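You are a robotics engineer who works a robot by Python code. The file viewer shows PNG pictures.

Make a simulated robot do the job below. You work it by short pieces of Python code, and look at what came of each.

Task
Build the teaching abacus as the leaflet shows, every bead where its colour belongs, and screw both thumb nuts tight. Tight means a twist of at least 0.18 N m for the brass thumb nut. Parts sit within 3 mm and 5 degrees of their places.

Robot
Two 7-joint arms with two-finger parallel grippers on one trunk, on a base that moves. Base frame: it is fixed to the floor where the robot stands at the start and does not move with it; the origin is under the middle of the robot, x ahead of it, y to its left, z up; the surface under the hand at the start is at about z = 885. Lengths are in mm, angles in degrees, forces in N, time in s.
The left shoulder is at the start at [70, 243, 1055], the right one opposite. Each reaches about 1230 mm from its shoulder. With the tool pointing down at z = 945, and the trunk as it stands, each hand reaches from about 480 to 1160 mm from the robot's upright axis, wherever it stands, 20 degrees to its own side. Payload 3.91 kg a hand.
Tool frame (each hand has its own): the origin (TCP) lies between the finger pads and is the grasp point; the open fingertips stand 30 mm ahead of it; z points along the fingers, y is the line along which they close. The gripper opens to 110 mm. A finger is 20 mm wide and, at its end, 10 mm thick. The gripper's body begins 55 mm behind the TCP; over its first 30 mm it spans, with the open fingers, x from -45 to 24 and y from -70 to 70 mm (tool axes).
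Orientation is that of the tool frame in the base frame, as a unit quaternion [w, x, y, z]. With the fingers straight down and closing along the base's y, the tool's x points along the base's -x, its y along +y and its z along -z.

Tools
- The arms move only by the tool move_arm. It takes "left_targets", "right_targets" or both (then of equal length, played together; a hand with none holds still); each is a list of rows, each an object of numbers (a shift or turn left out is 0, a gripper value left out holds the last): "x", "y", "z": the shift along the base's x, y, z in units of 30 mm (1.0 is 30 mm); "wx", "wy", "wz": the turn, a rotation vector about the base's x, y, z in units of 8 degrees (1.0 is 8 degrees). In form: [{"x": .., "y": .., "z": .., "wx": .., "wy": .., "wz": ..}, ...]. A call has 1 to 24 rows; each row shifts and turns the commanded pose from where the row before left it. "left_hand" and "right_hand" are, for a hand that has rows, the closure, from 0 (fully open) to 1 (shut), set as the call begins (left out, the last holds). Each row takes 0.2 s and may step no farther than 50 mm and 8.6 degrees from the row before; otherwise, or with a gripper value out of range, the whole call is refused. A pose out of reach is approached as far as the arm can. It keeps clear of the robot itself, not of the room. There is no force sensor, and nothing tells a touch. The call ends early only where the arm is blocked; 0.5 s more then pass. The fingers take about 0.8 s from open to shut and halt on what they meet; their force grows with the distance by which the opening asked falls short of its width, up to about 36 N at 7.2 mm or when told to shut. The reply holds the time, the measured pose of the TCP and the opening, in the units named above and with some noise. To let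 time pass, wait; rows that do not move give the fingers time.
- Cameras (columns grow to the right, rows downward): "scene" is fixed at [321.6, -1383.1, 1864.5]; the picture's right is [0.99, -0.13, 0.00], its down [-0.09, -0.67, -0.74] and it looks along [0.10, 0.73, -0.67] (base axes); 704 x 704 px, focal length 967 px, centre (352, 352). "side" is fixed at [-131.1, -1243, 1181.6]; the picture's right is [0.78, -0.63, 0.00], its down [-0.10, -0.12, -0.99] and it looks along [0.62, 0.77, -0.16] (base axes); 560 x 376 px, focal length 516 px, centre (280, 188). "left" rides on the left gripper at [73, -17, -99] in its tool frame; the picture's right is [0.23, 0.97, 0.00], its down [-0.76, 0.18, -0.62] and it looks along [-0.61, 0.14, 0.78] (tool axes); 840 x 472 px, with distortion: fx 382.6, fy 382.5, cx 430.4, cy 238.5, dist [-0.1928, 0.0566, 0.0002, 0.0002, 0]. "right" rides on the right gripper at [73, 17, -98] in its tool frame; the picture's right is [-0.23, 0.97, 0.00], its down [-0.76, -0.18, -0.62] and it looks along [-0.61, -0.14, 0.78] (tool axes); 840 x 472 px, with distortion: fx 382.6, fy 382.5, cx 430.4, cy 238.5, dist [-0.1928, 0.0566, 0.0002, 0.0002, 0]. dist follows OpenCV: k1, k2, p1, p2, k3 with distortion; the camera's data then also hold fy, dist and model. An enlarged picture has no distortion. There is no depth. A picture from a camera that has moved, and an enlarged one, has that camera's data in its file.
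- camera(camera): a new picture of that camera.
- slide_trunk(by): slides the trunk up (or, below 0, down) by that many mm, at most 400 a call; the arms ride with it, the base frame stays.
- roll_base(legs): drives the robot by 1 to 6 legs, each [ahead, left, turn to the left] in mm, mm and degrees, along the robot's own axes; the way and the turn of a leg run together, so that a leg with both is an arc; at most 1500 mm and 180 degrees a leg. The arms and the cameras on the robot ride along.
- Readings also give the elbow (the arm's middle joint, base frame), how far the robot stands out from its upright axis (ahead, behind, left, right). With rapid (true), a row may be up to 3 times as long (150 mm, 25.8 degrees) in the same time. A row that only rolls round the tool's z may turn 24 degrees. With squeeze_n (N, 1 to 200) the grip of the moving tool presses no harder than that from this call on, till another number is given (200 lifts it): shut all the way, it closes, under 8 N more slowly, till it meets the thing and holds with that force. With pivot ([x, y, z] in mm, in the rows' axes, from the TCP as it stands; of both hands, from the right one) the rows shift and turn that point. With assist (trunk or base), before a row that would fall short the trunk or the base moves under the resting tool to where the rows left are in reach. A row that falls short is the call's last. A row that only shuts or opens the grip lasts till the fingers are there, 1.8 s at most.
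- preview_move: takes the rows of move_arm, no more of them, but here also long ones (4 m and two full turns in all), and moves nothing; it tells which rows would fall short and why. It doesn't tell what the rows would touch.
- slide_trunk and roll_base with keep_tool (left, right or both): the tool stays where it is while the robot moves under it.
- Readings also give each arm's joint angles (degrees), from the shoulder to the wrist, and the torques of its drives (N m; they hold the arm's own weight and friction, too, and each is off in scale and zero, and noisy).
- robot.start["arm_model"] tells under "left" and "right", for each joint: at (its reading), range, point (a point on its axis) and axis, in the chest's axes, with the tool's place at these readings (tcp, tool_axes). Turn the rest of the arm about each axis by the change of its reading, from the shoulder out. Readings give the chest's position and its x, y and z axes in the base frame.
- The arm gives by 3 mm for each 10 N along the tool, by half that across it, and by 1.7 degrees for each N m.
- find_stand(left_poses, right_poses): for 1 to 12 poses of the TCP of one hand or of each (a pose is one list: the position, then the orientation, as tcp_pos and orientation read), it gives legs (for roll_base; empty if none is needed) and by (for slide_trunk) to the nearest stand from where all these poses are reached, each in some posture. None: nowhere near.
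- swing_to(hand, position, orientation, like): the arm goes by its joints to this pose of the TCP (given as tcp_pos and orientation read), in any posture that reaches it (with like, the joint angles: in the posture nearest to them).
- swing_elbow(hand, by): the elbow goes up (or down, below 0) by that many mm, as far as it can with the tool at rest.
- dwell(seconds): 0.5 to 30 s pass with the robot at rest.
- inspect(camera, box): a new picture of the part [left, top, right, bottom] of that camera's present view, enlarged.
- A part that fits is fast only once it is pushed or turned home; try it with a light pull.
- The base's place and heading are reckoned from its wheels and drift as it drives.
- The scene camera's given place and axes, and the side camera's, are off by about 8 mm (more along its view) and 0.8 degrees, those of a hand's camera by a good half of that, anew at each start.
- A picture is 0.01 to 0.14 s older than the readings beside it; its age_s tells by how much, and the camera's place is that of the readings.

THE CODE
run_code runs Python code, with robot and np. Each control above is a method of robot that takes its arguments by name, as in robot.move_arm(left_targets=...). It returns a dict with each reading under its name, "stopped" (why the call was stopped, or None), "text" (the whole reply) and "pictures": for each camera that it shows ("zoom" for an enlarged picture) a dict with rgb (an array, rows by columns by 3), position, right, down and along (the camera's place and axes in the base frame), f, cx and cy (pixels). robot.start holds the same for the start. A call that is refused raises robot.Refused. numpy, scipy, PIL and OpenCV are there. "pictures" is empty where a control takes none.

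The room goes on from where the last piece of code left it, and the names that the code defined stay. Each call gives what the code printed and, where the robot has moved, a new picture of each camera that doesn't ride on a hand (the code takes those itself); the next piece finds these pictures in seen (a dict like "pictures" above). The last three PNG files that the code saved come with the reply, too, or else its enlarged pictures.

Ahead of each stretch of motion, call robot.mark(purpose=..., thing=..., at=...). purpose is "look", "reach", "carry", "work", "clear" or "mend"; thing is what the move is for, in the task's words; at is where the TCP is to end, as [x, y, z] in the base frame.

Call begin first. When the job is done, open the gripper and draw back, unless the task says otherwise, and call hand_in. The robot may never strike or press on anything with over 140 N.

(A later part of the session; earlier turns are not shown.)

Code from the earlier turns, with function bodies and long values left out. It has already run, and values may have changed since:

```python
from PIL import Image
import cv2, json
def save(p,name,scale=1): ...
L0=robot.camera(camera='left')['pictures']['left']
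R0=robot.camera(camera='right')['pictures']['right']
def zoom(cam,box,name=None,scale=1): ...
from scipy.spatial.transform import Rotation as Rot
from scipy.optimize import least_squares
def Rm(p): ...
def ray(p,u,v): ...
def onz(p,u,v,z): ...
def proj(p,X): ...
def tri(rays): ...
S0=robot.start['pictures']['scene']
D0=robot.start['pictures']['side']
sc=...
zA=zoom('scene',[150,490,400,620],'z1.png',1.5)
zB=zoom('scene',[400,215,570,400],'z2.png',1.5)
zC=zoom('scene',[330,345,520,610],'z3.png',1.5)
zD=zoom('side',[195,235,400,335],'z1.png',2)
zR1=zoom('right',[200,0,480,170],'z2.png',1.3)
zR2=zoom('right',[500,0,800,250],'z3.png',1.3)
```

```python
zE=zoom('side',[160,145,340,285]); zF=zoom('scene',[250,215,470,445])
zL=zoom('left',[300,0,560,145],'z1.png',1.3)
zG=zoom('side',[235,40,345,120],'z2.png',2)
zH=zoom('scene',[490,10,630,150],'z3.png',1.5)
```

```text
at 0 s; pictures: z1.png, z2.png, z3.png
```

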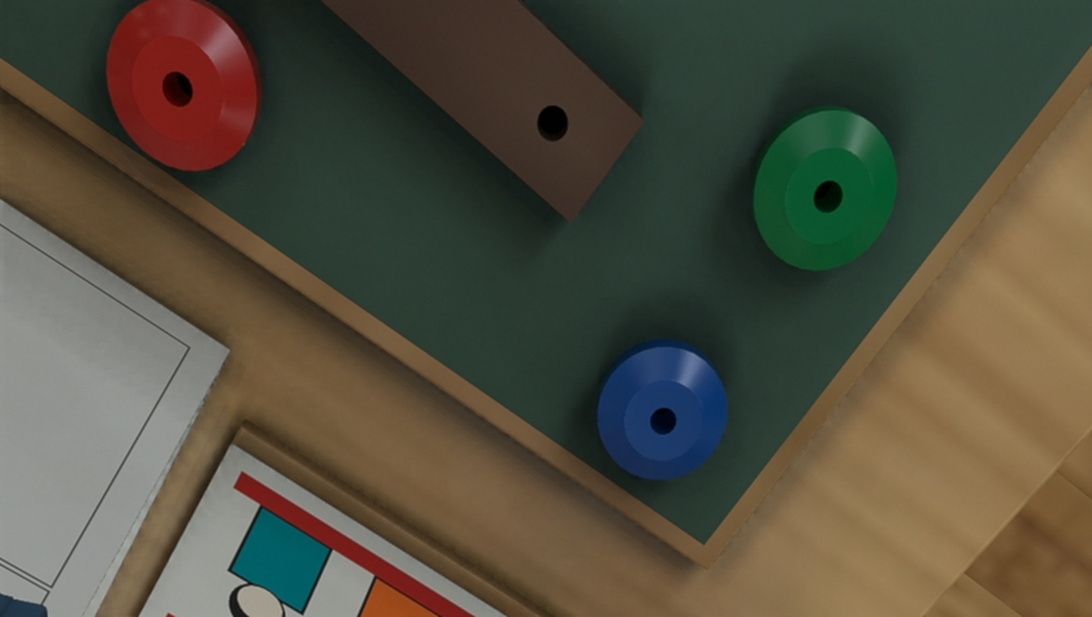

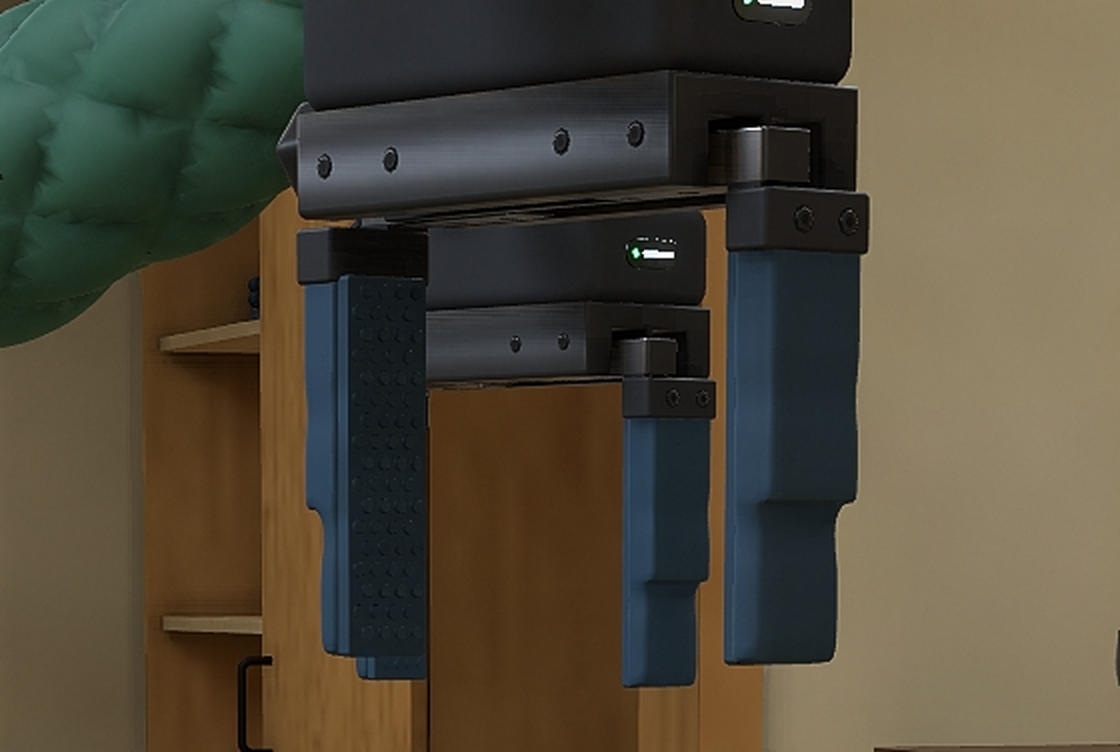

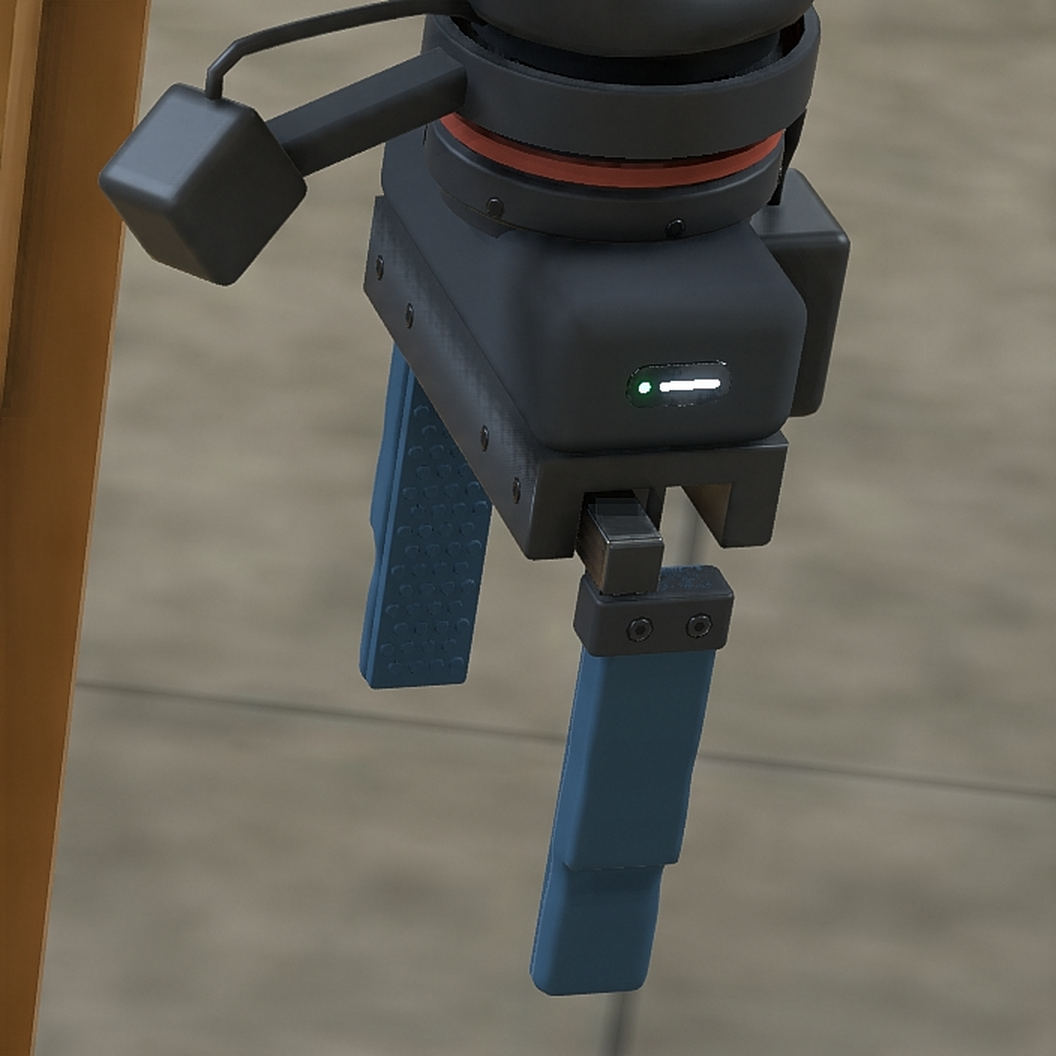

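```python
def q2R(q): return Rot.from_quat([q[1],q[2],q[3],q[0]]).as_matrix()
def tcp(r,h): return np.array(r[h+'_tcp_pos'],float), q2R(r[h+'_orientation'])
def meta(p): return {k:v for k,v in p.items() if k!='rgb'}
OBS=[]  # (cam, picmeta, u, v, name, sigma_px, toolpose or None)
def add(cam,p,sc,d,sig=1.0,tool=None):
    for n,(u,v) in d.items(): OBS.append((cam,meta(p),u/sc,v/sc,n,sig,tool))
st=robot.start; TR0=tcp(st,'right'); TL0=tcp(st,'left')
add('scene',zA,1.5,{'y1':(294.5,395.5),'y2':(523.5,369),'y3':(711.5,468.5),'b4':(265,572),'r3':(586.5,654),'g4':(713,75.5),'w4':(919,110),'w5':(889.5,232)})
add('scene',zB,1.5,{'g1':(647,101),'b1':(868.5,134),'n1':(423,212.5),'r1':(344,444),'r2':(832,426.5),'b2':(353,641),'b3':(237.5,845),'g2':(747,909.5),'d1':(706.5,257),'d2':(672,359.5),'d3':(630.5,485),'d4':(587,617),'d5':(547,737)})
add('scene',zC,1.5,{'w1':(381,101),'w2':(358,197.5),'w3':(329.5,316),'w4':(299,442),'w5':(271,557.5),'g4':(104.5,409.5),'g3':(672.5,442),'y3':(103.5,780.5),'y4':(497.5,912.5),'b3':(565,72),'g2':(919.5,117)})
add('scene',zF,1.5,{'n2':(457,184),'n1':(1017,171.5),'P1':(488.5,64),'R1':(449,196),'R2':(401,313),'R3':(349.5,436),'P2':(300.5,508),'w1':(657.5,713.5),'w2':(631,824.5),'w3':(597.5,961)})
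add('side',zD,2,{'y1':(134.5,427),'y2':(336,370.5),'y3':(573.5,372),'b4':(236,507),'r3':(602.5,467.5),'y4':(1003,345),'g3':(789,162),'g4':(305,236),'g2':(751.5,40.5),'b3':(465.5,67.5),'b2':(439,20.5),'w1':(331.5,109.5),'w2':(373.5,142.5),'w3':(427.5,183.5),'w4':(488,230),'w5':(545,274),'d5':(571.5,33.5),'d4':(541.5,9)},0.7)
add('side',zE,2,{'P1':(327,67),'R1':(350,117),'R2':(378,135),'R3':(408.5,156),'P2':(438,132),'n2':(179,378),'n1':(555,330),'r1':(611,367),'r2':(842,334),'g1':(629,291),'b1':(746,284),'d1':(711,321),'d2':(735,341),'d3':(765,365),'d4':(797,391),'d5':(828,415.5)},0.7)
add('right',zR1,1.3,{'y4':(205.5,379),'g3':(767,513.5),'w5':(560.5,106),'w4':(727,125),'w3':(916,146)})
add('right',zR2,1.3,{'w3':(57,118),'w2':(185.5,132.5),'w1':(294,145),'b3':(300.5,295),'b2':(444.5,348.5),'r1':(605,341),'n1':(795,374),'g1':(824.5,484),'b1':(744,570.5),'g2':(233.5,511),'d3':(532,468),'d2':(618,486.5),'d1':(690,502)})
add('left',zL,1.3,{'r2':(177.5,89),'d1':(552.5,123.5),'g1':(828,196.5),'b1':(663,421)})
# tool features
add('side',zG,2,{'sa+':(323,166),'sb+':(390,159),'sb-':(561,141),'sa-':(635,133),'f+':(803,217),'f-':(849,220)},1.0,TR0)
add('side',zG,2,{'sb-':(515,344),'sa-':(563,341),'f+':(673,398),'f-':(703,398)},1.0,TL0)
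add('scene',zH,1.5,{'sa+':(379,267),'sb+':(409,316),'sb-':(485,438),'sa-':(516,490),'f+':(639,629),'f-':(699,626)},1.0,TL0)
add('scene',zF,1.5,{'f+':(746,231),'f-':(794,227)},1.0,TR0)
add('scene',zH,1.5,{'tipo-':(593,993),'tipi+':(417,686)},3.0,TL0)
add('scene',zF,1.5,{'tipo-':(750,473)},3.0,TR0)
add('side',zG,2,{'tipo-':(796,664),'tipi+':(390,657)},3.0,TR0)
add('side',zG,2,{'tipo-':(670,687)},3.0,TL0)
add('right',R0,1,{'sa-':(196,354),'sb-':(275,346),'sb+':(529,311),'sa+':(641,291)},1.5,TR0)
add('left',L0,1,{'sa-':(210,312),'sb-':(323,333),'sb+':(578,366),'sa+':(657,372)},1.5,TL0)
CAMS=['scene','side','right','left']
CORR={c:np.zeros(6) for c in CAMS}
def corr(cam,p,C=None):
    c=(C or CORR)[cam]; q=dict(p); R=Rm(p)
    u,s,vt=np.linalg.svd(R); R=u@vt
    q['position']=np.array(p['position'],float)+R.T@c[:3]
    R2=Rot.from_rotvec(np.radians(c[3:])).as_matrix()@R
    q['right'],q['down'],q['along']=R2
    return q
PT={}
TP=np.array([24,50,27,-62, 0,6.5,-70,-50.])
def toolpt(n,t):
    if n[0]=='s': return np.array([t[0],(t[1] if n[1]=='a' else t[2])*(1 if n[2]=='+' else -1),t[3]])
    if n[0]=='f': return np.array([t[4]+t[5]*(1 if n[1]=='+' else -1),t[6],t[7]])
    if n=='tipo-': return np.array([0,-64.,30])
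    if n=='tipi+': return np.array([0,55.,30])
def BA(verbose=True):
    global TP
    names=sorted({o[4] for o in OBS if o[6] is None})
    for n in names:
        if n not in PT:
            rs=[ray(corr(o[0],o[1]),o[2],o[3]) for o in OBS if o[4]==n]
            PT[n]=tri(rs)[0]
    idx={n:i for i,n in enumerate(names)}
    x0=np.concatenate([np.concatenate([CORR[c] for c in CAMS]),TP,np.concatenate([PT[n] for n in names])])
    groups={}
    for i,o in enumerate(OBS): groups.setdefault((o[0],json.dumps({k:np.asarray(v).tolist() for k,v in o[1].items()})),[]).append(i)
    def res(x,split=False):
        C={c:x[6*i:6*i+6] for i,c in enumerate(CAMS)}; t=x[24:32]; P=x[32:].reshape(-1,3)
        out=np.zeros((len(OBS),2))
        for (cam,_),ii in groups.items():
            q=corr(cam,OBS[ii[0]][1],C)
            X=np.array([P[idx[OBS[i][4]]] if OBS[i][6] is None else OBS[i][6][0]+OBS[i][6][1]@toolpt(OBS[i][4],t) for i in ii])
            out[ii]=(proj(q,X)-np.array([OBS[i][2:4] for i in ii]))/np.array([OBS[i][5] for i in ii])[:,None]
        if split: return out
        pr=[]
        for c in CAMS:
            s=(6,0.6) if c in('scene','side') else (3,0.35)
            pr+=list(C[c][:3]/s[0])+list(C[c][3:]/s[1])
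        pr.append(t[4]/0.5)
        for grp in ([n for n in names if n[0] in 'gbry'],[n for n in names if n[0]=='w'],[n for n in names if n[0]=='d'],[n for n in names if n[0]=='n'],[n for n in names if n[0]=='R'],[n for n in names if n[0]=='P']):
            if len(grp)>1:
                z=np.array([P[idx[n]][2] for n in grp]); pr+=list((z-z.mean())/0.1)
        return np.concatenate([out.ravel(),pr])
    s=least_squares(res,x0,loss='soft_l1',f_scale=1.5)
    x=s.x
    for i,c in enumerate(CAMS): CORR[c]=x[6*i:6*i+6].copy()
    TP=x[24:32].copy()
    for n in names: PT[n]=x[32:].reshape(-1,3)[idx[n]].copy()
    r=res(x,True); cov=np.linalg.pinv(s.J.T@s.J) if hasattr(s,'J') else np.linalg.pinv(s.jac.T@s.jac)
    sd=np.sqrt(np.diag(cov))
    if verbose:
        print('rms',np.sqrt((r**2).mean()))
        for i,c in enumerate(CAMS): print(c,CORR[c],sd[6*i:6*i+6])
        print('TP',TP)
        for n in names: print(n,PT[n],sd[32+3*idx[n]:35+3*idx[n]])
        for o,e in zip(OBS,r):
            if np.abs(e).max()>1.8: print('big',o[0],o[4],e)
BA()
```

```text
rms 0.23884690321962534
scene [-3.12  0.35  1.98  0.22  0.41  0.19] [1.4  1.38 2.46 0.07 0.08 0.06]
side [ 1.18 -5.12  1.1   0.25 -0.14 -0.06] [0.62 0.7  2.23 0.03 0.03 0.08]
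right [  0.61   2.77 -10.84  -0.14  -0.56   0.11] [0.21 0.5  0.67 0.09 0.06 0.06]
left [  0.08  -3.68 -10.31  -0.14   0.1   -0.04] [0.33 0.51 0.7  0.1  0.15 0.14]
TP [ 23.02  45.83  25.16 -63.73  -0.06   5.54 -71.53 -48.42]
P1 [ 458.8  -262.67 1065.25] [0.72 0.96 0.69]
P2 [ 381.26 -463.09 1065.24] [0.69 0.76 0.69]
R1 [ 440.9  -308.77 1050.58] [0.72 0.89 0.67]
R2 [ 420.   -363.11 1050.58] [0.7  0.82 0.67]
R3 [ 399.11 -416.82 1050.57] [0.71 0.78 0.67]
b1 [ 800.76 -118.67  913.67] [0.69 0.77 0.76]
b2 [ 605.9  -320.14  913.67] [0.65 0.68 0.75]
b3 [ 561.34 -392.9   913.68] [0.63 0.61 0.75]
b4 [ 239.11 -700.37  913.68] [0.91 0.88 0.76]
d1 [ 741.7  -162.6   907.61] [0.67 0.71 0.77]
d2 [ 720.36 -207.54  907.61] [0.73 0.81 0.77]
d3 [ 695.65 -259.77  907.61] [0.71 0.75 0.77]
d4 [ 671.03 -311.85  907.61] [0.71 0.77 0.77]
d5 [ 649.71 -356.84  907.61] [0.7  0.75 0.77]
g1 [740.74 -94.35 913.68] [0.68 0.78 0.75]
g2 [ 682.06 -432.27  913.68] [0.65 0.57 0.75]
g3 [ 562.77 -571.05  913.68] [0.66 0.59 0.75]
g4 [ 380.82 -533.26  913.68] [0.75 0.74 0.75]
n1 [ 665.84 -131.75  908.  ] [0.81 1.02 0.94]
n2 [ 465.86 -113.35  908.  ] [0.94 1.35 0.94]
r1 [ 620.14 -239.6   913.68] [0.67 0.76 0.75]
r2 [ 753.86 -249.28  913.67] [0.68 0.68 0.75]
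r3 [ 325.29 -738.22  913.68] [0.8  0.84 0.76]
w1 [ 494.73 -393.48  907.75] [0.67 0.61 0.77]
w2 [ 479.13 -440.71  907.75] [0.67 0.58 0.77]
w3 [ 461.04 -495.51  907.75] [0.65 0.51 0.77]
w4 [ 443.01 -550.34  907.75] [0.67 0.56 0.77]
w5 [ 427.34 -597.49  907.76] [0.68 0.6  0.77]
y1 [ 248.6  -640.1   913.68] [0.91 0.87 0.76]
y2 [ 314.85 -639.23  913.68] [0.82 0.81 0.76]
y3 [ 365.34 -681.32  913.68] [0.73 0.75 0.76]
y4 [ 474.25 -742.68  913.69] [0.68 0.8  0.75]
at 0 s; pictures: none, as the robot has not moved
```

```python
def zoom_at(cam,X,w,name=None,scale=1,base=None):
    b=base or (S0 if cam=='scene' else D0)
    u,v=proj(corr(cam,b),X); H,W=b['rgb'].shape[:2]; h=w*H/W
    l=min(max(u-w/2,0),W-w); t=min(max(v-h/2,0),H-h)
    return zoom(cam,[float(l),float(t),float(l+w),float(t+h)],name,scale)
z1=zoom_at('side',[420,-363,1030],93,'z1.png',2)
z2=zoom_at('side',[280,-690,905],93,'z2.png',2)
z3=zoom_at('side',[420,-490,915],93,'z3.png',2)
for z,X in((z1,PT['P2']),(z2,PT['b4']),(z3,PT['g4'])):
    q=corr('side',z); d=(X-q['position'])@q['along']; print(z['f'],'mm per px(2x)',d/z['f']/2)
```

```text
3110.3 mm per px(2x) 0.1501128329527716
3107.4 mm per px(2x) 0.11082934653740414
3110.3 mm per px(2x) 0.14545657647814253
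at 0 s; pictures: z1.png, z2.png, z3.png
```

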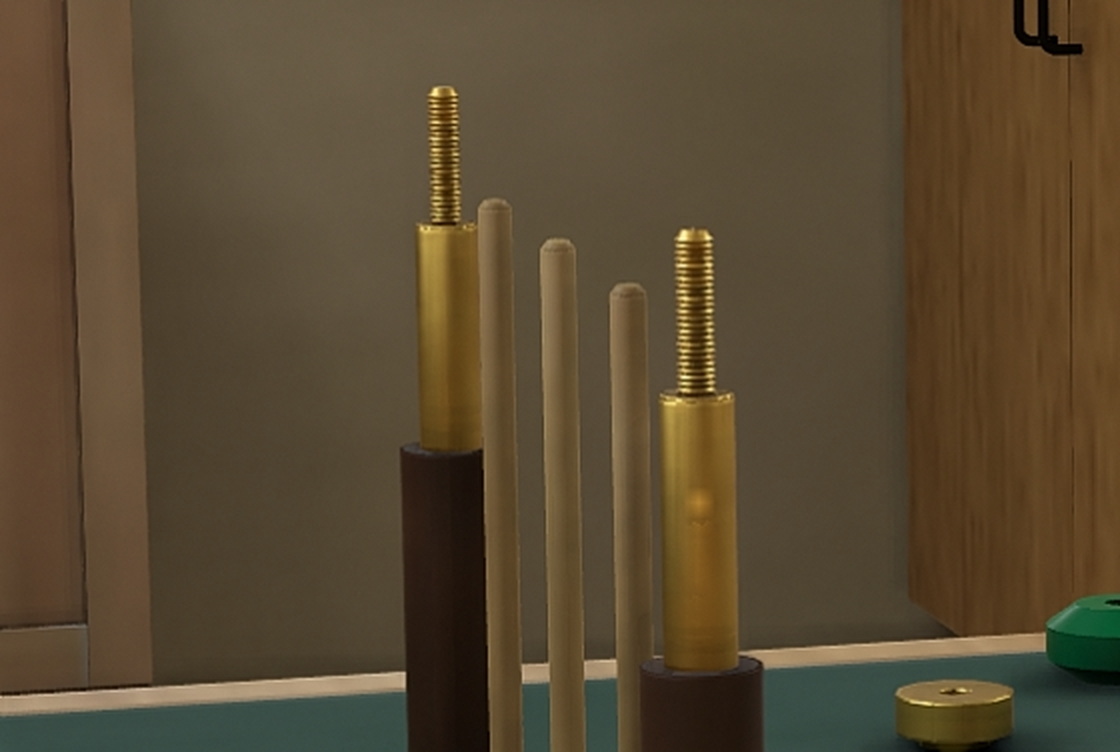

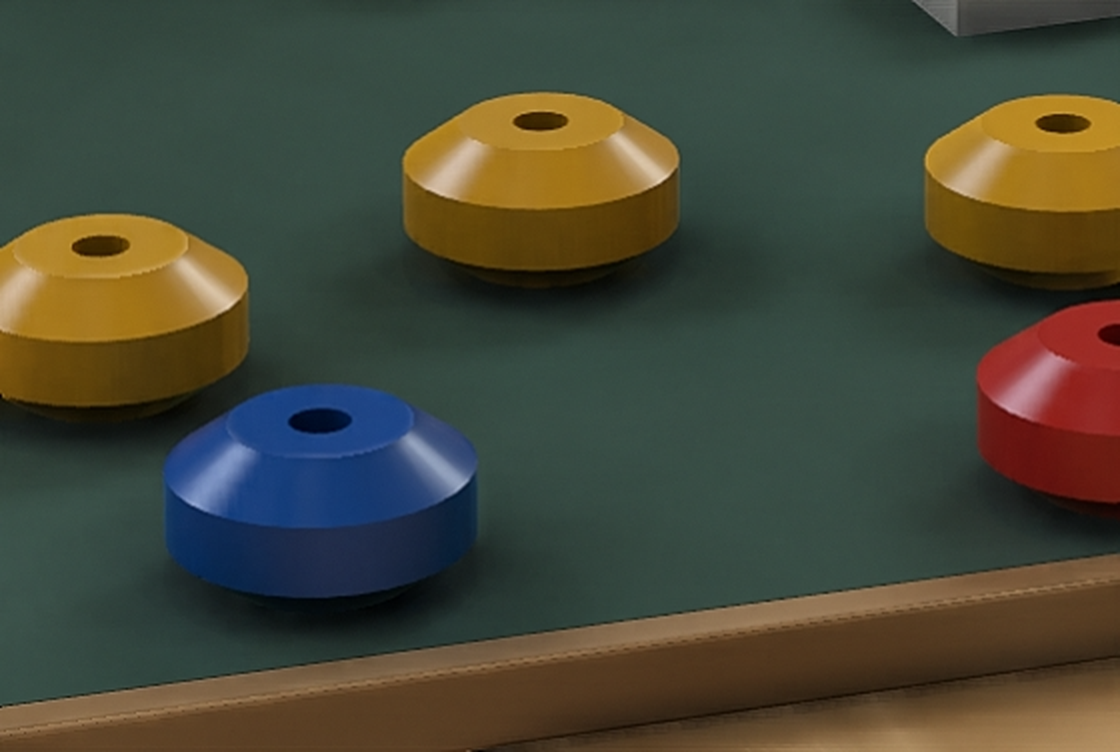

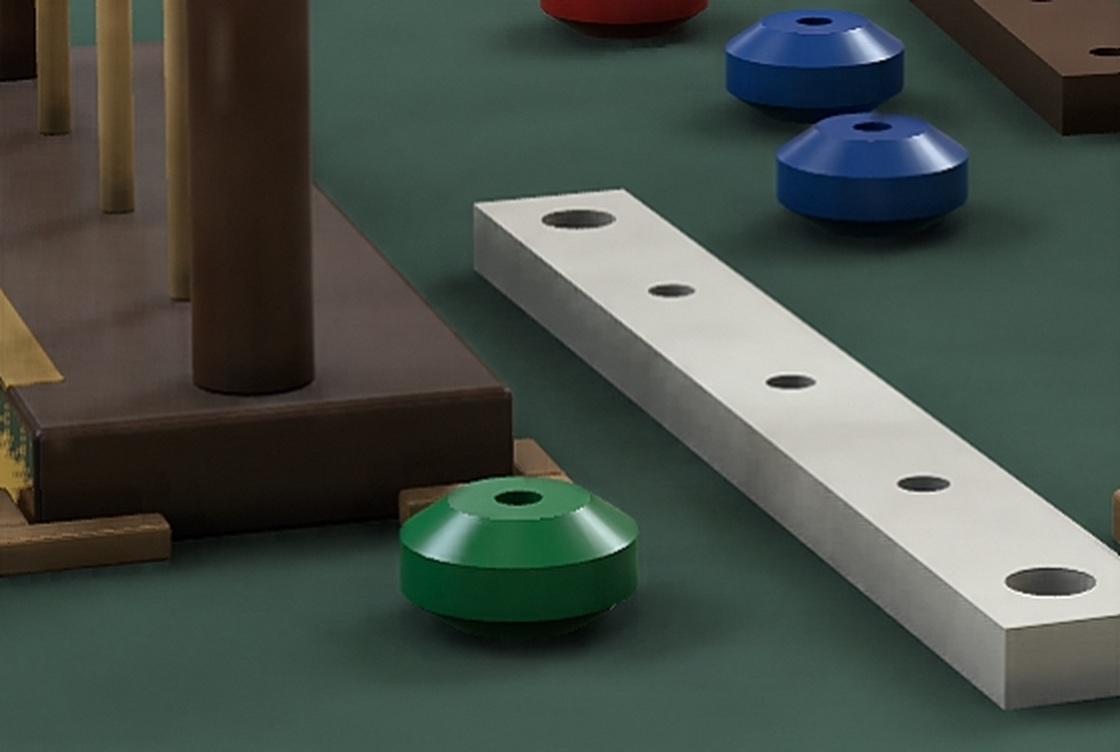

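```python
import time
def zat(cam,p,u,v,xy):
    o,d=ray(corr(cam,p),u,v); t=((np.array(xy[:2])-o[:2])@d[:2])/(d[:2]@d[:2]); X=o+t*d
    return round(X[2],2), np.round(X[:2]-xy[:2],2)
for n,u,v in [('P2',694,230),('P2',697,396),('P2',702,667),('P1',443.5,87),('P1',446,226),('P1',449,449),('R1',494.5,199),('R2',557.5,239),('R3',627.5,284)]:
    print(n,zat('side',z1,u/2,v/2,PT[n]))
print('base top',zat('side',z3,254/2,382/2,PT['P2']))
print('bead band',zat('side',z2,321/2,468/2,PT['b4']),zat('side',z2,321/2,535/2,PT['b4']))
c=onz(corr('side',z3),1004/2,629/2,907.75); print('bar corner',c,zat('side',z3,1005/2,709/2,c))
c=onz(corr('side',z3),1062/2,76/2,907.6); print('dark bar corner',c,zat('side',z3,1063/2,135/2,c))
for nm,pp in (('white',[(351,65),(428,75),(307,605),(219,593)]),):
    C=np.array([onz(corr('scene',zC),u/1.5,v/1.5,907.75) for u,v in pp]); print(nm,C,np.linalg.norm(C-np.roll(C,1,0),axis=1))
C=np.array([onz(corr('scene',zB),u/1.5,v/1.5,907.6) for u,v in [(669,216),(765,232),(586,791),(479,767)]]); print('dark',C,np.linalg.norm(C-np.roll(C,1,0),axis=1))
def T2(a,b): return tri([ray(corr(a[0],a[1]),a[2],a[3]),ray(corr(b[0],b[1]),b[2],b[3])])
print('rim outer corner top',T2(('scene',zA,61/1.5,655/1.5),('side',zD,45/2,657/2)))
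print('rim inner corner',T2(('scene',zA,87/1.5,643/1.5),('side',zD,66/2,639/2)))
print('rim corner bottom',T2(('scene',zA,63/1.5,674/1.5),('side',zD,47/2,692/2)))
print('stick1 end top',T2(('scene',zC,780/1.5,549/1.5),('side',zD,932/2,205/2)),T2(('scene',zC,385/1.5,482/1.5),('side',zD,581/2,240/2)))
print('stick2',T2(('scene',zC,287/1.5,824/1.5),('side',zD,749/2,378/2)))
print('pagoda top',T2(('scene',S0,677,362),('side',D0,483,67)))
for u,v in [(617,408),(695,420),(693,475),(615,462),(562,588),(678,608)]: print('roof',[onz(corr('scene',S0),u,v,z) for z in (960,1150)])
print('leaflet bl',onz(corr('scene',S0),549,488,890),'leaflet top',T2(('scene',S0,572,293),('side',D0,318,211)))
p=robot.preview_move(right_targets=[{'x':(563-481)/30,'y':(-571+521.6)/30,'z':(927-1201)/30,'wz':-111/8}])
print(p.keys()); print(p['text'])
```

```text
P2 (np.float64(1067.73), array([ 0.22, -0.15]))
P2 (np.float64(1042.52), array([ 0.23, -0.15]))
P2 (np.float64(1000.89), array([ 0.26, -0.17]))
P1 (np.float64(1067.84), array([ 0.21, -0.13]))
P1 (np.float64(1042.3), array([ 0.08, -0.05]))
P1 (np.float64(1000.92), array([-0.3 ,  0.18]))
R1 (np.float64(1053.06), array([ 0.21, -0.13]))
R2 (np.float64(1053.16), array([ 0.01, -0.01]))
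R3 (np.float64(1053.1), array([ 0.08, -0.05]))
base top (np.float64(915.12), array([ 0.1 , -0.07]))
bead band (np.float64(908.12), array([ 0.07, -0.04])) (np.float64(900.25), array([-0.03,  0.02]))
bar corner [ 408.72 -609.57  907.75] (np.float64(896.14), array([ 0.13, -0.11]))
dark bar corner [ 629.67 -366.21  907.6 ] (np.float64(896.02), array([ 0.18, -0.16]))
white [[ 486.72 -373.2   907.75]
 [ 513.56 -382.03  907.75]
 [ 436.04 -617.91  907.75]
 [ 409.12 -609.55  907.75]] [248.77  28.26 248.28  28.18]
dark [[ 735.95 -142.18  907.6 ]
 [ 761.38 -153.22  907.6 ]
 [ 654.84 -378.29  907.6 ]
 [ 629.76 -365.85  907.6 ]] [247.6   27.72 249.01  28.  ]
rim outer corner top (array([ 180.71, -707.3 ,  894.94]), [np.float64(0.18319078847259157), np.float64(0.18319078847256506)])
rim inner corner (array([ 187.9 , -705.03,  896.29]), [np.float64(0.0008563271941837738), np.float64(0.0008563271942832847)])
rim corner bottom (array([ 180.32, -708.2 ,  886.89]), [np.float64(0.3457933058938995), np.float64(0.345793305893629)])
stick1 end top (array([ 590.72, -611.79,  902.85]), [np.float64(0.8284051625073637), np.float64(0.828405162507385)]) (array([ 469.05, -567.09,  903.18]), [np.float64(0.11929070969691322), np.float64(0.11929070969730124)])
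stick2 (array([ 418.81, -696.68,  903.73]), [np.float64(0.1212612992672032), np.float64(0.1212612992673976)])
pagoda top (array([ 702.45, -764.09, 1243.65]), [np.float64(0.34387141192069787), np.float64(0.3438714119206229)])
roof [array([ 768.68, -555.74,  960.  ]), array([ 673.99, -729.5 , 1150.  ])]
roof [array([ 860.72, -589.28,  960.  ]), array([ 746.66, -755.98, 1150.  ])]
roof [array([ 823.02, -676.73,  960.  ]), array([ 716.89, -825.03, 1150.  ])]
roof [array([ 736.11, -644.55,  960.  ]), array([ 648.27, -799.62, 1150.  ])]
roof [array([ 620.05, -811.84,  960.  ]), array([ 556.63, -931.71, 1150.  ])]
roof [array([ 736.04, -852.07,  960.  ]), array([ 648.21, -963.47, 1150.  ])]
leaflet bl [ 669.78 -619.13  890.  ] leaflet top (array([ 813.91, -243.08,  894.47]), [np.float64(1.2624491189857732), np.float64(1.2624491189855356)])
dict_keys(['stopped', 'text', 'every row is in reach', 'pictures'])
every row is in reach
at 0 s; pictures: scene, side
```

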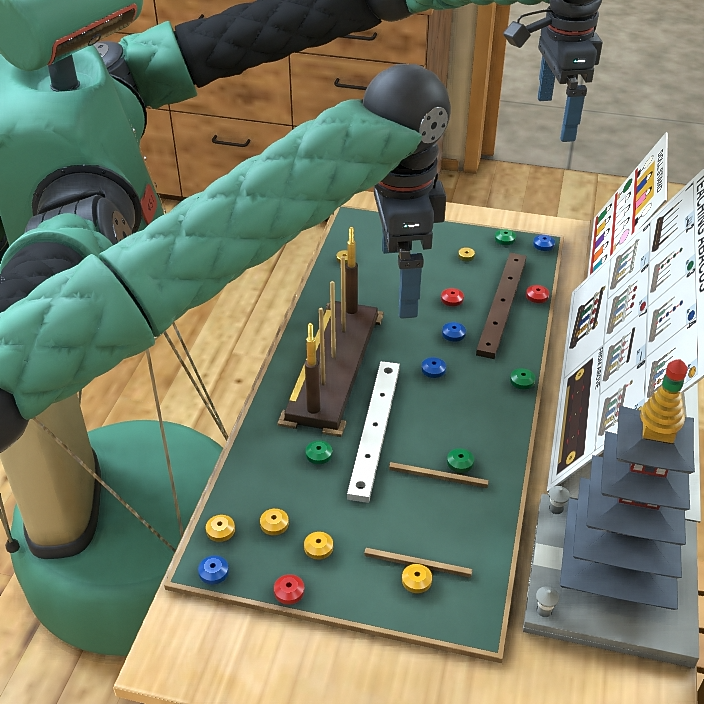

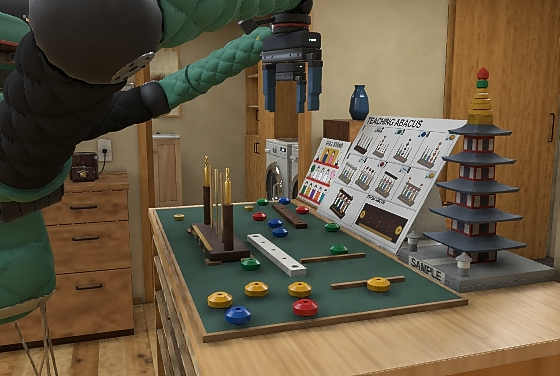

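```python
AX=(PT['P1']-PT['P2'])[:2]; AX/=np.linalg.norm(AX); NX=np.array([AX[1],-AX[0]])
PSI_A=np.degrees(np.arctan2(AX[1],AX[0]))-90; print('psi_a',PSI_A)
R_DOWN=np.diag([-1.,1,-1])
def Rpsi(psi): return Rot.from_euler('z',psi,degrees=True).as_matrix()@R_DOWN
def psi_of(R): return np.degrees(np.arctan2(-R[1,0],-R[0,0]))
def seg_d(P,a,b):
    a=np.array(a[:2],float);b=np.array(b[:2],float);t=np.clip((P-a)@(b-a)/((b-a)@(b-a)),0,1); return np.linalg.norm(P-(a+t[:,None]*(b-a)),axis=1)
gone=set()
def finger_clear(n,psi,gap=50):
    R=Rpsi(psi); c=PT[n][:2]
    P=np.array([c+R[:2,0]*x+R[:2,1]*y*s for s in(1,-1) for x in np.linspace(-10,10,5) for y in np.linspace(17.5,gap/2+10,5)])
    ds={}
    for m in PT:
        if m!=n and m not in gone and m[0] in 'gbryn': ds[m]=np.linalg.norm(P-PT[m][:2],axis=1).min()-(17.5 if m[0]!='n' else 12.5)
    if 'w' not in gone: ds['w']=seg_d(P,PT['w1'],PT['w5']).min()-16
    if 'd' not in gone: ds['d']=seg_d(P,PT['d1'],PT['d5']).min()-16
    ds['s1']=seg_d(P,(469,-563.5),(592,-609)).min()-4
    ds['s2']=seg_d(P,(420,-693.5),(543,-740)).min()-4
    ds['base']=seg_d(P,PT['P1'],PT['P2']).min()-45
    k=min(ds,key=ds.get); return k,round(ds[k])
for n in ['g1','g2','g3','g4','b1','b2','b3','b4','y1','y2','y3','y4','r1','r2','r3','n1','n2']:
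    print(n,[(psi,)+finger_clear(n,psi) for psi in (0,-21,-45,-66,-90,-111,-125)])
def prev(hand,poses,start):
    p0,psi0=start; rows=[]
    for p,psi in poses:
        d=(np.array(p)-p0)/30; rows.append({'x':d[0],'y':d[1],'z':d[2],'wz':(psi-psi0)/8}); p0=np.array(p,float); psi0=psi
    return robot.preview_move(**{hand+'_targets':rows})['text']
for n in ['g1','b1','b4','y1','n2','g4']:
    x,y,_=PT[n]
    print(n,prev('right',[((441,-309,1110),-21),((x,y,1110),-21),((x,y,928),-21),((x,y,1110),-21),((441,-309,1110),-111)],(TR0[0],0)))
print(prev('left',[((650,200,1187),0)],(TL0[0],0)))
```

```text
psi_a -21.149730511644975
g1 [(0, 'd', 17), (-21, 'd', 16), (-45, 'd', 25), (-66, 'b1', 20), (-90, 'b1', 11), (-111, 'b1', 12), (-125, 'b1', 11)]
g2 [(0, 'd', 30), (-21, 'd', 37), (-45, 'd', 50), (-66, 'd', 58), (-90, 'd', 49), (-111, 'd', 38), (-125, 'd', 32)]
g3 [(0, 's1', -4), (-21, 's1', -3), (-45, 's1', -4), (-66, 's1', -4), (-90, 's1', 0), (-111, 's1', 11), (-125, 's1', 3)]
g4 [(0, 'base', -10), (-21, 'base', -11), (-45, 'base', -3), (-66, 'base', 9), (-90, 'w', 12), (-111, 'base', 11), (-125, 'base', 3)]
b1 [(0, 'g1', 33), (-21, 'd', 24), (-45, 'd', 22), (-66, 'g1', 20), (-90, 'g1', 11), (-111, 'g1', 12), (-125, 'g1', 11)]
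b2 [(0, 'd', 18), (-21, 'd', 28), (-45, 'd', 18), (-66, 'd', 9), (-90, 'd', 3), (-111, 'd', 4), (-125, 'd', 3)]
b3 [(0, 'b2', 34), (-21, 'b2', 32), (-45, 'w', 22), (-66, 'w', 15), (-90, 'w', 16), (-111, 'w', 15), (-125, 'w', 19)]
b4 [(0, 'y1', 8), (-21, 'y1', 7), (-45, 'y1', 12), (-66, 'y1', 24), (-90, 'y1', 33), (-111, 'y1', 32), (-125, 'y1', 27)]
y1 [(0, 'b4', 8), (-21, 'b4', 7), (-45, 'b4', 12), (-66, 'y2', 13), (-90, 'y2', 14), (-111, 'y2', 13), (-125, 'y2', 17)]
y2 [(0, 'y3', 24), (-21, 'y1', 34), (-45, 'y1', 21), (-66, 'y1', 13), (-90, 'y1', 14), (-111, 'y3', 12), (-125, 'y3', 13)]
y3 [(0, 'r3', 20), (-21, 'r3', 16), (-45, 'r3', 16), (-66, 'r3', 18), (-90, 's2', 16), (-111, 'y2', 12), (-125, 'y2', 13)]
y4 [(0, 's2', -4), (-21, 's2', -3), (-45, 's2', -3), (-66, 's2', -3), (-90, 's2', 1), (-111, 's2', 13), (-125, 's2', 4)]
r1 [(0, 'b2', 28), (-21, 'b2', 28), (-45, 'b2', 31), (-66, 'd', 31), (-90, 'd', 25), (-111, 'd', 25), (-125, 'd', 25)]
r2 [(0, 'd', 8), (-21, 'd', 19), (-45, 'd', 11), (-66, 'd', 2), (-90, 'd', -4), (-111, 'd', -4), (-125, 'd', -4)]
r3 [(0, 'y3', 20), (-21, 'y3', 16), (-45, 'y3', 16), (-66, 'y3', 18), (-90, 'y3', 30), (-111, 'y3', 40), (-125, 'b4', 40)]
n1 [(0, 'd', 42), (-21, 'g1', 36), (-45, 'g1', 30), (-66, 'g1', 31), (-90, 'd', 30), (-111, 'd', 30), (-125, 'd', 30)]
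n2 [(0, 'base', 69), (-21, 'base', 68), (-45, 'base', 73), (-66, 'base', 83), (-90, 'base', 95), (-111, 'base', 87), (-125, 'base', 80)]
g1 right hand would fall short: row 2, 3, 4, 5 (row 2: the arm would meet the other arm; short by 134.0 mm and 0.0 degrees; another posture of the arm reaches the last pose; with assist the robot looks for a place from which the rows are in reach)
b1 right hand would fall short: row 2, 3, 4, 5 (row 2: the arm would meet the other arm; short by 180.0 mm and 0.0 degrees; another posture of the arm reaches the last pose; with assist the robot looks for a place from which the rows are in reach)
b4 every row is in reach
y1 every row is in reach
n2 every row is in reach
g4 every row is in reach
every row is in reach
at 0 s; pictures: scene, side
```

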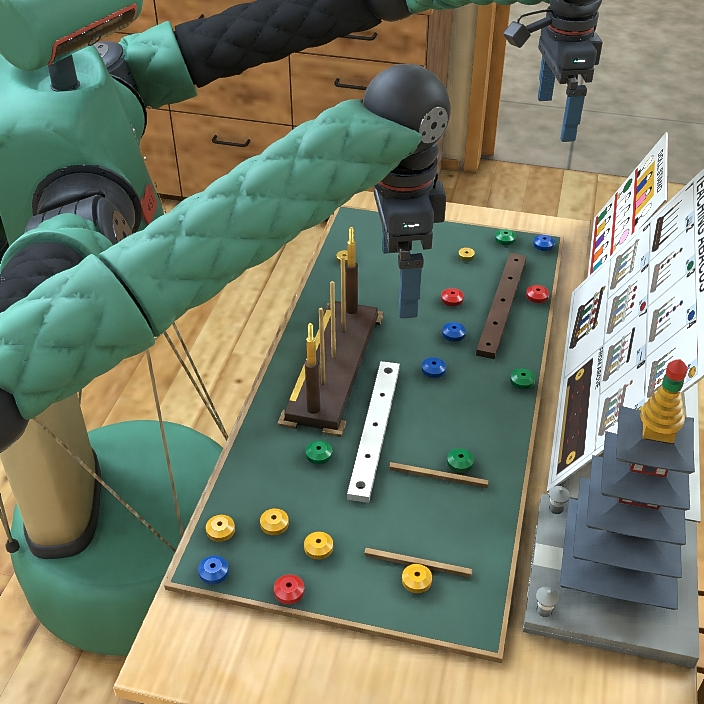

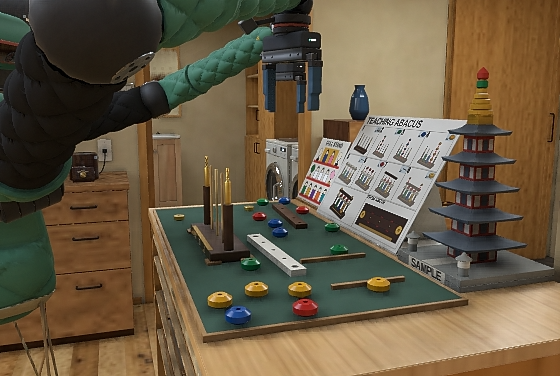

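```python
CMD={'right':[TR0[0].copy(),0.0],'left':[TL0[0].copy(),0.0]}
LAST={'r':st}
def rounded(pts,rad):
    pts=[np.array(p,float) for p in pts]; out=[pts[0]]
    for i in range(1,len(pts)-1):
        a,b,c=pts[i-1],pts[i],pts[i+1]; r=rad[i-1] if hasattr(rad,'__len__') else rad
        la,lc=np.linalg.norm(a-b),np.linalg.norm(c-b)
        ra=min(r,la*(0.5 if i>1 else 1.0)); rc=min(r,lc*(0.5 if i<len(pts)-2 else 1.0))
        p0=b+(a-b)/la*ra; p2=b+(c-b)/lc*rc
        for t in np.linspace(0,1,25): out.append((1-t)**2*p0+2*t*(1-t)*b+t*t*p2)
    out.append(pts[-1]); P=np.array(out)
    s=np.r_[0,np.cumsum(np.linalg.norm(np.diff(P,axis=0),axis=1))]
    n=max(int(s[-1]*2),40); si=np.linspace(0,s[-1],n)
    return si,np.stack([np.interp(si,s,P[:,k]) for k in range(3)],1)
def plan(hand,pts,psi=None,rad=50,vmax=47,acc=22,yaw_span=(0,0),slow_end=(0,47),slow_start=(0,47),nrows=None):
    p0,psi0=CMD[hand]; psi=psi0 if psi is None else psi
    s,P=rounded([p0]+list(pts),rad); L=s[-1]; ds=s[1]-s[0]
    a,b=yaw_span[0],L-yaw_span[1]
    Y=psi0+(psi-psi0)*np.clip((s-a)/max(b-a,1e-6),0,1)
    v=np.minimum(vmax,8.2/np.maximum(np.abs(np.gradient(Y,s)),1e-9))
    v[s>L-slow_end[0]]=np.minimum(v[s>L-slow_end[0]],slow_end[1]); v[s<slow_start[0]]=np.minimum(v[s<slow_start[0]],slow_start[1])
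    v[0]=v[-1]=min(3,vmax)
    for i in range(1,len(v)): v[i]=min(v[i],np.sqrt(v[i-1]**2+2*acc*ds))
    for i in range(len(v)-2,-1,-1): v[i]=min(v[i],np.sqrt(v[i+1]**2+2*acc*ds))
    t=np.r_[0,np.cumsum(ds/((v[1:]+v[:-1])/2))]; N=max(int(np.ceil(t[-1])),nrows or 1)
    ti=np.linspace(0,t[-1],N+1)
    Q=np.stack([np.interp(ti,t,P[:,k]) for k in range(3)]+[np.interp(ti,t,Y)],1)
    return Q
def rows_of(Q):
    return [{'x':float(d[0]/30),'y':float(d[1]/30),'z':float(d[2]/30),'wz':float(d[3]/8)} for d in np.diff(Q,axis=0)]
def report(r,hand='right'):
    p,R=tcp(r,hand); tilt=np.degrees(R[:2,2])
    print(f"t={r['t']} stop={r['stopped']} tcp={p} err={p-CMD[hand][0]} psi={psi_of(R):.2f} tilt={tilt} gap={r[hand+'_finger_gap']} elbow={r[hand+'_elbow']} q={r[hand+'_joint angles']} tau={r[hand+'_joint torques']}")
def run(Q,hand='right',grip=None,QL=None,quiet=False,**kw):
    rows=rows_of(Q); rl=rows_of(QL) if QL is not None else None
    for i in range(0,len(rows),24):
        a={hand+'_targets':rows[i:i+24]}
        if rl: a['left_targets']=rl[i:i+24]
        if grip is not None: a[hand+'_hand']=grip
        r=robot.move_arm(**a,**kw); LAST['r']=r
        k=min(i+24,len(rows)); CMD[hand]=[Q[k,:3].copy(),float(Q[k,3])]
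        if rl: CMD['left']=[QL[k,:3].copy(),float(QL[k,3])]
        if r['stopped']:
            print(r['text']); raise RuntimeError('stopped: '+str(r['stopped']))
    if not quiet: report(r,hand)
    return r
def gapc(g): return float(1-g/110)
ZG=928.5
g=PT['g2']
Q=plan('right',[(g[0],g[1],1060),(g[0],g[1],ZG+45)],PSI_A,rad=80,yaw_span=(0,40))
QL=plan('left',[(650,200,1187)],nrows=len(Q)-1)
Q=plan('right',[(g[0],g[1],1060),(g[0],g[1],ZG+45)],PSI_A,rad=80,yaw_span=(0,40),nrows=len(QL)-1)
print(len(Q),len(QL))
robot.mark(purpose='reach',thing='first green bead',at=[float(g[0]),float(g[1]),ZG])
r=run(Q,grip=gapc(52),QL=QL); report(r,'left'); print(r['text'])
H1=robot.camera(camera='right'); save(H1['pictures']['right'],'r.png'); print(H1.keys())
```

```text
11 11
t=3.2 stop=None tcp=[ 680.5 -431.   976.6] err=[-1.56  1.27  3.1 ] psi=-21.20 tilt=[ 0.11 -0.02] gap=51.8 elbow=[257.2, -652.2, 1353.1] q=[-26.6, 129.4, 19.5, 112.6, -61.1, 66.3, -126.3] tau=[39.91, 24.57, 19.16, -10.94, 0.18, 0.06, -0.09]
t=3.2 stop=None tcp=[ 651.2  201.5 1188.7] err=[1.2 1.5 1.7] psi=-0.11 tilt=[-0.11  0.  ] gap=110.1 elbow=[410.0, 621.4, 1240.6] q=[118.6, 48.4, -88.0, 109.7, -64.0, 104.9, -115.0] tau=[33.16, -10.8, 19.63, -4.93, -0.27, 0.19, 0.45]
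t: 3.2
left_tcp_pos: [651.2, 201.5, 1188.7]
left_orientation: [-0.001, 0.001, 1.0, 0.0]
left_finger_gap: 110.1
left_joint angles: [118.6, 48.4, -88.0, 109.7, -64.0, 104.9, -115.0]
left_joint torques: [33.16, -10.8, 19.63, -4.93, -0.27, 0.19, 0.45]
left_elbow: [410.0, 621.4, 1240.6]
right_tcp_pos: [680.5, -431.0, 976.6]
right_orientation: [0.001, 0.184, 0.983, 0.0]
right_finger_gap: 51.8
right_joint angles: [-26.6, 129.4, 19.5, 112.6, -61.1, 66.3, -126.3]
right_joint torques: [39.91, 24.57, 19.16, -10.94, 0.18, 0.06, -0.09]
right_elbow: [257.2, -652.2, 1353.1]
left joints allow a turn about the tool's z of: [60.0, -310.0]
right joints allow a turn about the tool's z of: [310.0, -50.0]
trunk travel left (down, up): [-500.0, 440.0]
robot x, y, heading: [1.8, 3.2, 0.1]
stands out: [745.0, 270.0, 703.0, 754.0]
chest position: [8.1, -1.2, 1053.7]
chest axes: [[1.0, 0.0001, -0.008], [-0.0001, 1.0, 0.0009], [0.008, -0.0009, 1.0]]
dict_keys(['stopped', 'text', 'taken', 'pictures'])
at 3 s; pictures: scene, side, r.png
```

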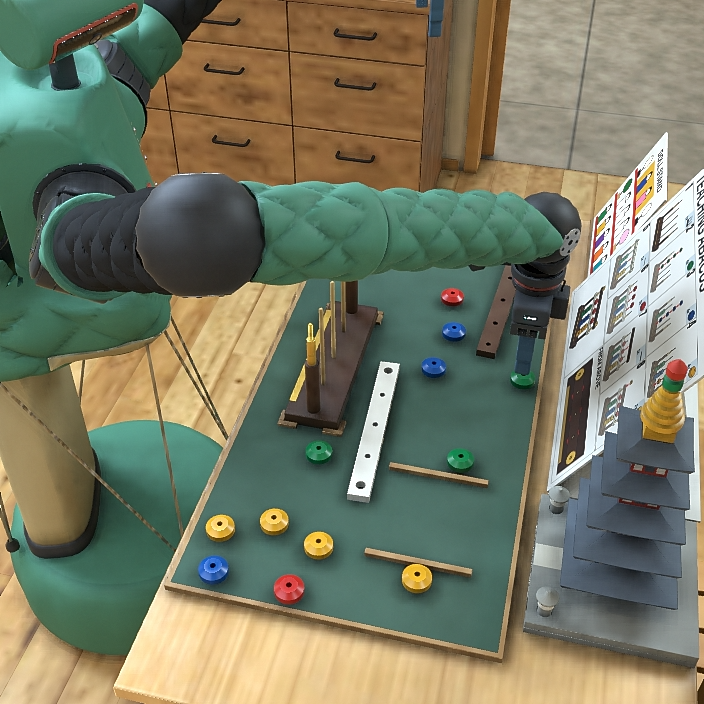

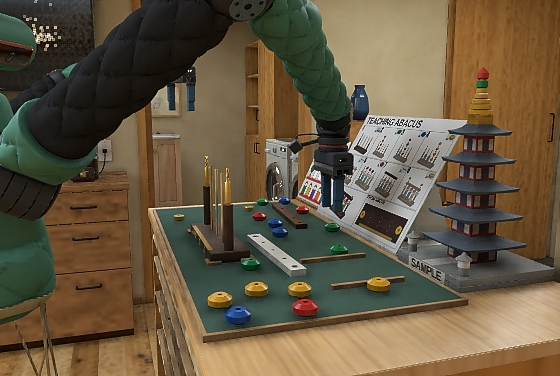

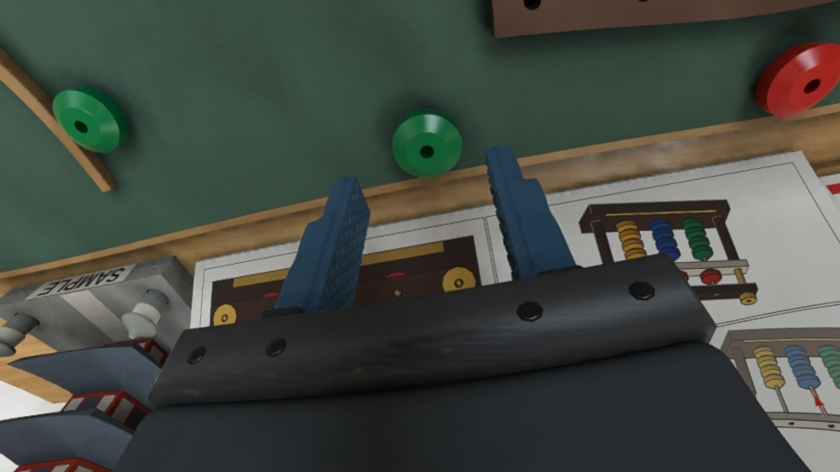

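```python
from scipy.ndimage import map_coordinates, gaussian_filter
def circ(c,r,Rz=np.eye(3),n=72):
    t=np.linspace(0,2*np.pi,n,endpoint=False); return np.asarray(c)+r*(np.outer(np.cos(t),Rz[:,0])+np.outer(np.sin(t),Rz[:,1]))
def zoomX(cam,base,X,mm):
    q=corr(cam,base); u,v=proj(q,X); H,W=base['rgb'].shape[:2]
    d=(np.asarray(X)-q['position'])@q['along']; w=max(mm*base['f']/d,W/6.0); h=w*H/W
    if not(0<u<W and 0<v<H): return None
    l=min(max(u-w/2,0),W-w); t=min(max(v-h/2,0),H-h)
    return zoom(cam,[float(l),float(t),float(l+w),float(t+h)])
def fit_hole(cam,z,X,r,search=3.0,Rz=np.eye(3),draw=None):
    q=corr(cam,z); im=np.asarray(z['rgb'],float).max(2); im=np.log(gaussian_filter(im,0.8)+12)
    c=proj(q,X); E=proj(q,circ(X,r,Rz))-c
    pxmm=np.linalg.norm(E,axis=1).max()/r
    S=lambda P: map_coordinates(im,[P[...,1]-.5,P[...,0]-.5],order=1,mode='nearest')
    g=np.arange(-search*pxmm,search*pxmm+.1,max(1,pxmm*0.15)); G=np.stack(np.meshgrid(g,g),-1).reshape(-1,1,2)
    sc=(np.minimum(S(c+G+E*1.25)-S(c+G+E*0.75),0.6)).mean(1); c=c+G[np.argmax(sc),0]; k=1.0
    for it in range(3):
        fs=np.linspace(0.72,1.28,57); pr=S(c+E[:,None,:]*k*fs[None,:,None]); gr=np.gradient(np.exp(pr),axis=1)
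        j=gr.argmax(1); w=gr.max(1)
        f=np.array([ (fs[max(a-4,0):a+5]*np.maximum(gr[i,max(a-4,0):a+5],0)).sum()/(np.maximum(gr[i,max(a-4,0):a+5],0).sum()+1e-9) for i,a in enumerate(j)])
        Pp=c+E*k*f[:,None]
        T=np.roll(E,-1,0)-np.roll(E,1,0); Nn=np.stack([T[:,1],-T[:,0]],1); Nn/=np.linalg.norm(Nn,axis=1)[:,None]
        s=least_squares(lambda x:((Pp-(x[:2]+E*x[2]))*Nn).sum(1),[c[0],c[1],k],loss='cauchy',f_scale=0.5)
        c=s.x[:2];k=s.x[2]
    if draw is not None:
        I=np.ascontiguousarray(z['rgb']).astype(np.uint8).copy()
        for p in (c+E*k)[::3]: cv2.circle(I,(int(p[0]),int(p[1])),1,(255,255,0),-1)
        draw.append(I)
    return c,k*r,float(np.median(np.abs(s.fun))),float(sc.max())
HR={'w1':6.2,'w5':6.2,'w2':3.7,'w3':3.7,'w4':3.7}
def observe(names,base,cam='right',sig_mm=0.15,draw=None):
    for n in names:
        z=zoomX(cam,base,PT[n],40)
        if z is None: print(n,'out'); continue
        c,rr,e,sc=fit_hole(cam,z,PT[n],HR.get(n,3.5),draw=draw)
        q=corr(cam,z); d=(PT[n]-q['position'])@q['along']
        print(n,'r',round(rr,2),'e',round(e,2),'sc',round(sc,2),'off',onz(q,*c,PT[n][2])-PT[n])
        if sc>0.25 and e<1: OBS.append((cam,meta(z),c[0],c[1],n,max(sig_mm*z['f']/d,1),None))
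def sheet(ims,name,cols=2,w=560):
    ims=[cv2.resize(np.asarray(i).astype(np.uint8),(w,int(i.shape[0]*w/i.shape[1])),interpolation=cv2.INTER_AREA if i.shape[1]>w else cv2.INTER_CUBIC) for i in ims]
    h=max(i.shape[0] for i in ims); rows=(len(ims)+cols-1)//cols; O=np.zeros((rows*h,cols*w,3),np.uint8)
    for k,i in enumerate(ims): O[(k//cols)*h:(k//cols)*h+i.shape[0],(k%cols)*w:(k%cols+1)*w]=i
    Image.fromarray(O).save(name)
B=H1['pictures']['right']; print(meta(B),H1['taken'])
dr=[]; observe(['g2','g3','r2'],B,draw=dr); sheet(dr,'z1.png')
T1=tcp(LAST['r'],'right')
zs=zoomX('side',D0,T1[0]+[0,0,15],150); save(zs,'z2.png',2)
zr=zoom('right',[300,100,560,246],'z3.png',1.3)
for n in ['sa+','sb+','sb-','sa-']: print(n,proj(corr('side',zs),T1[0]+T1[1]@toolpt(n,TP))*2)
```

```text
{'position': array([ 617. , -390.2, 1073.8]), 'right': array([ 0.56,  0.83, -0.  ]), 'down': array([ 0.65, -0.44,  0.62]), 'along': array([ 0.52, -0.35, -0.78]), 'f': 382.6, 'cx': 430.4, 'cy': 238.5, 'fy': 382.5, 'dist': array([-0.19,  0.06,  0.  ,  0.  ,  0.  ]), 'model': 'radial', 'age_s': 0.11} 
g2 r 3.52 e 0.16 sc 0.6 off [-0.97 -1.02  0.  ]
g3 r 3.53 e 0.2 sc 0.6 off [-1.09 -1.22  0.  ]
r2 r 3.49 e 0.19 sc 0.6 off [-1.5  -2.01  0.  ]
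sa+ [356.15  92.81]
sb+ [396.98 105.74]
sb- [502.29 139.09]
sa- [548.16 153.62]
at 3 s; pictures: z1.png, z2.png, z3.png
```

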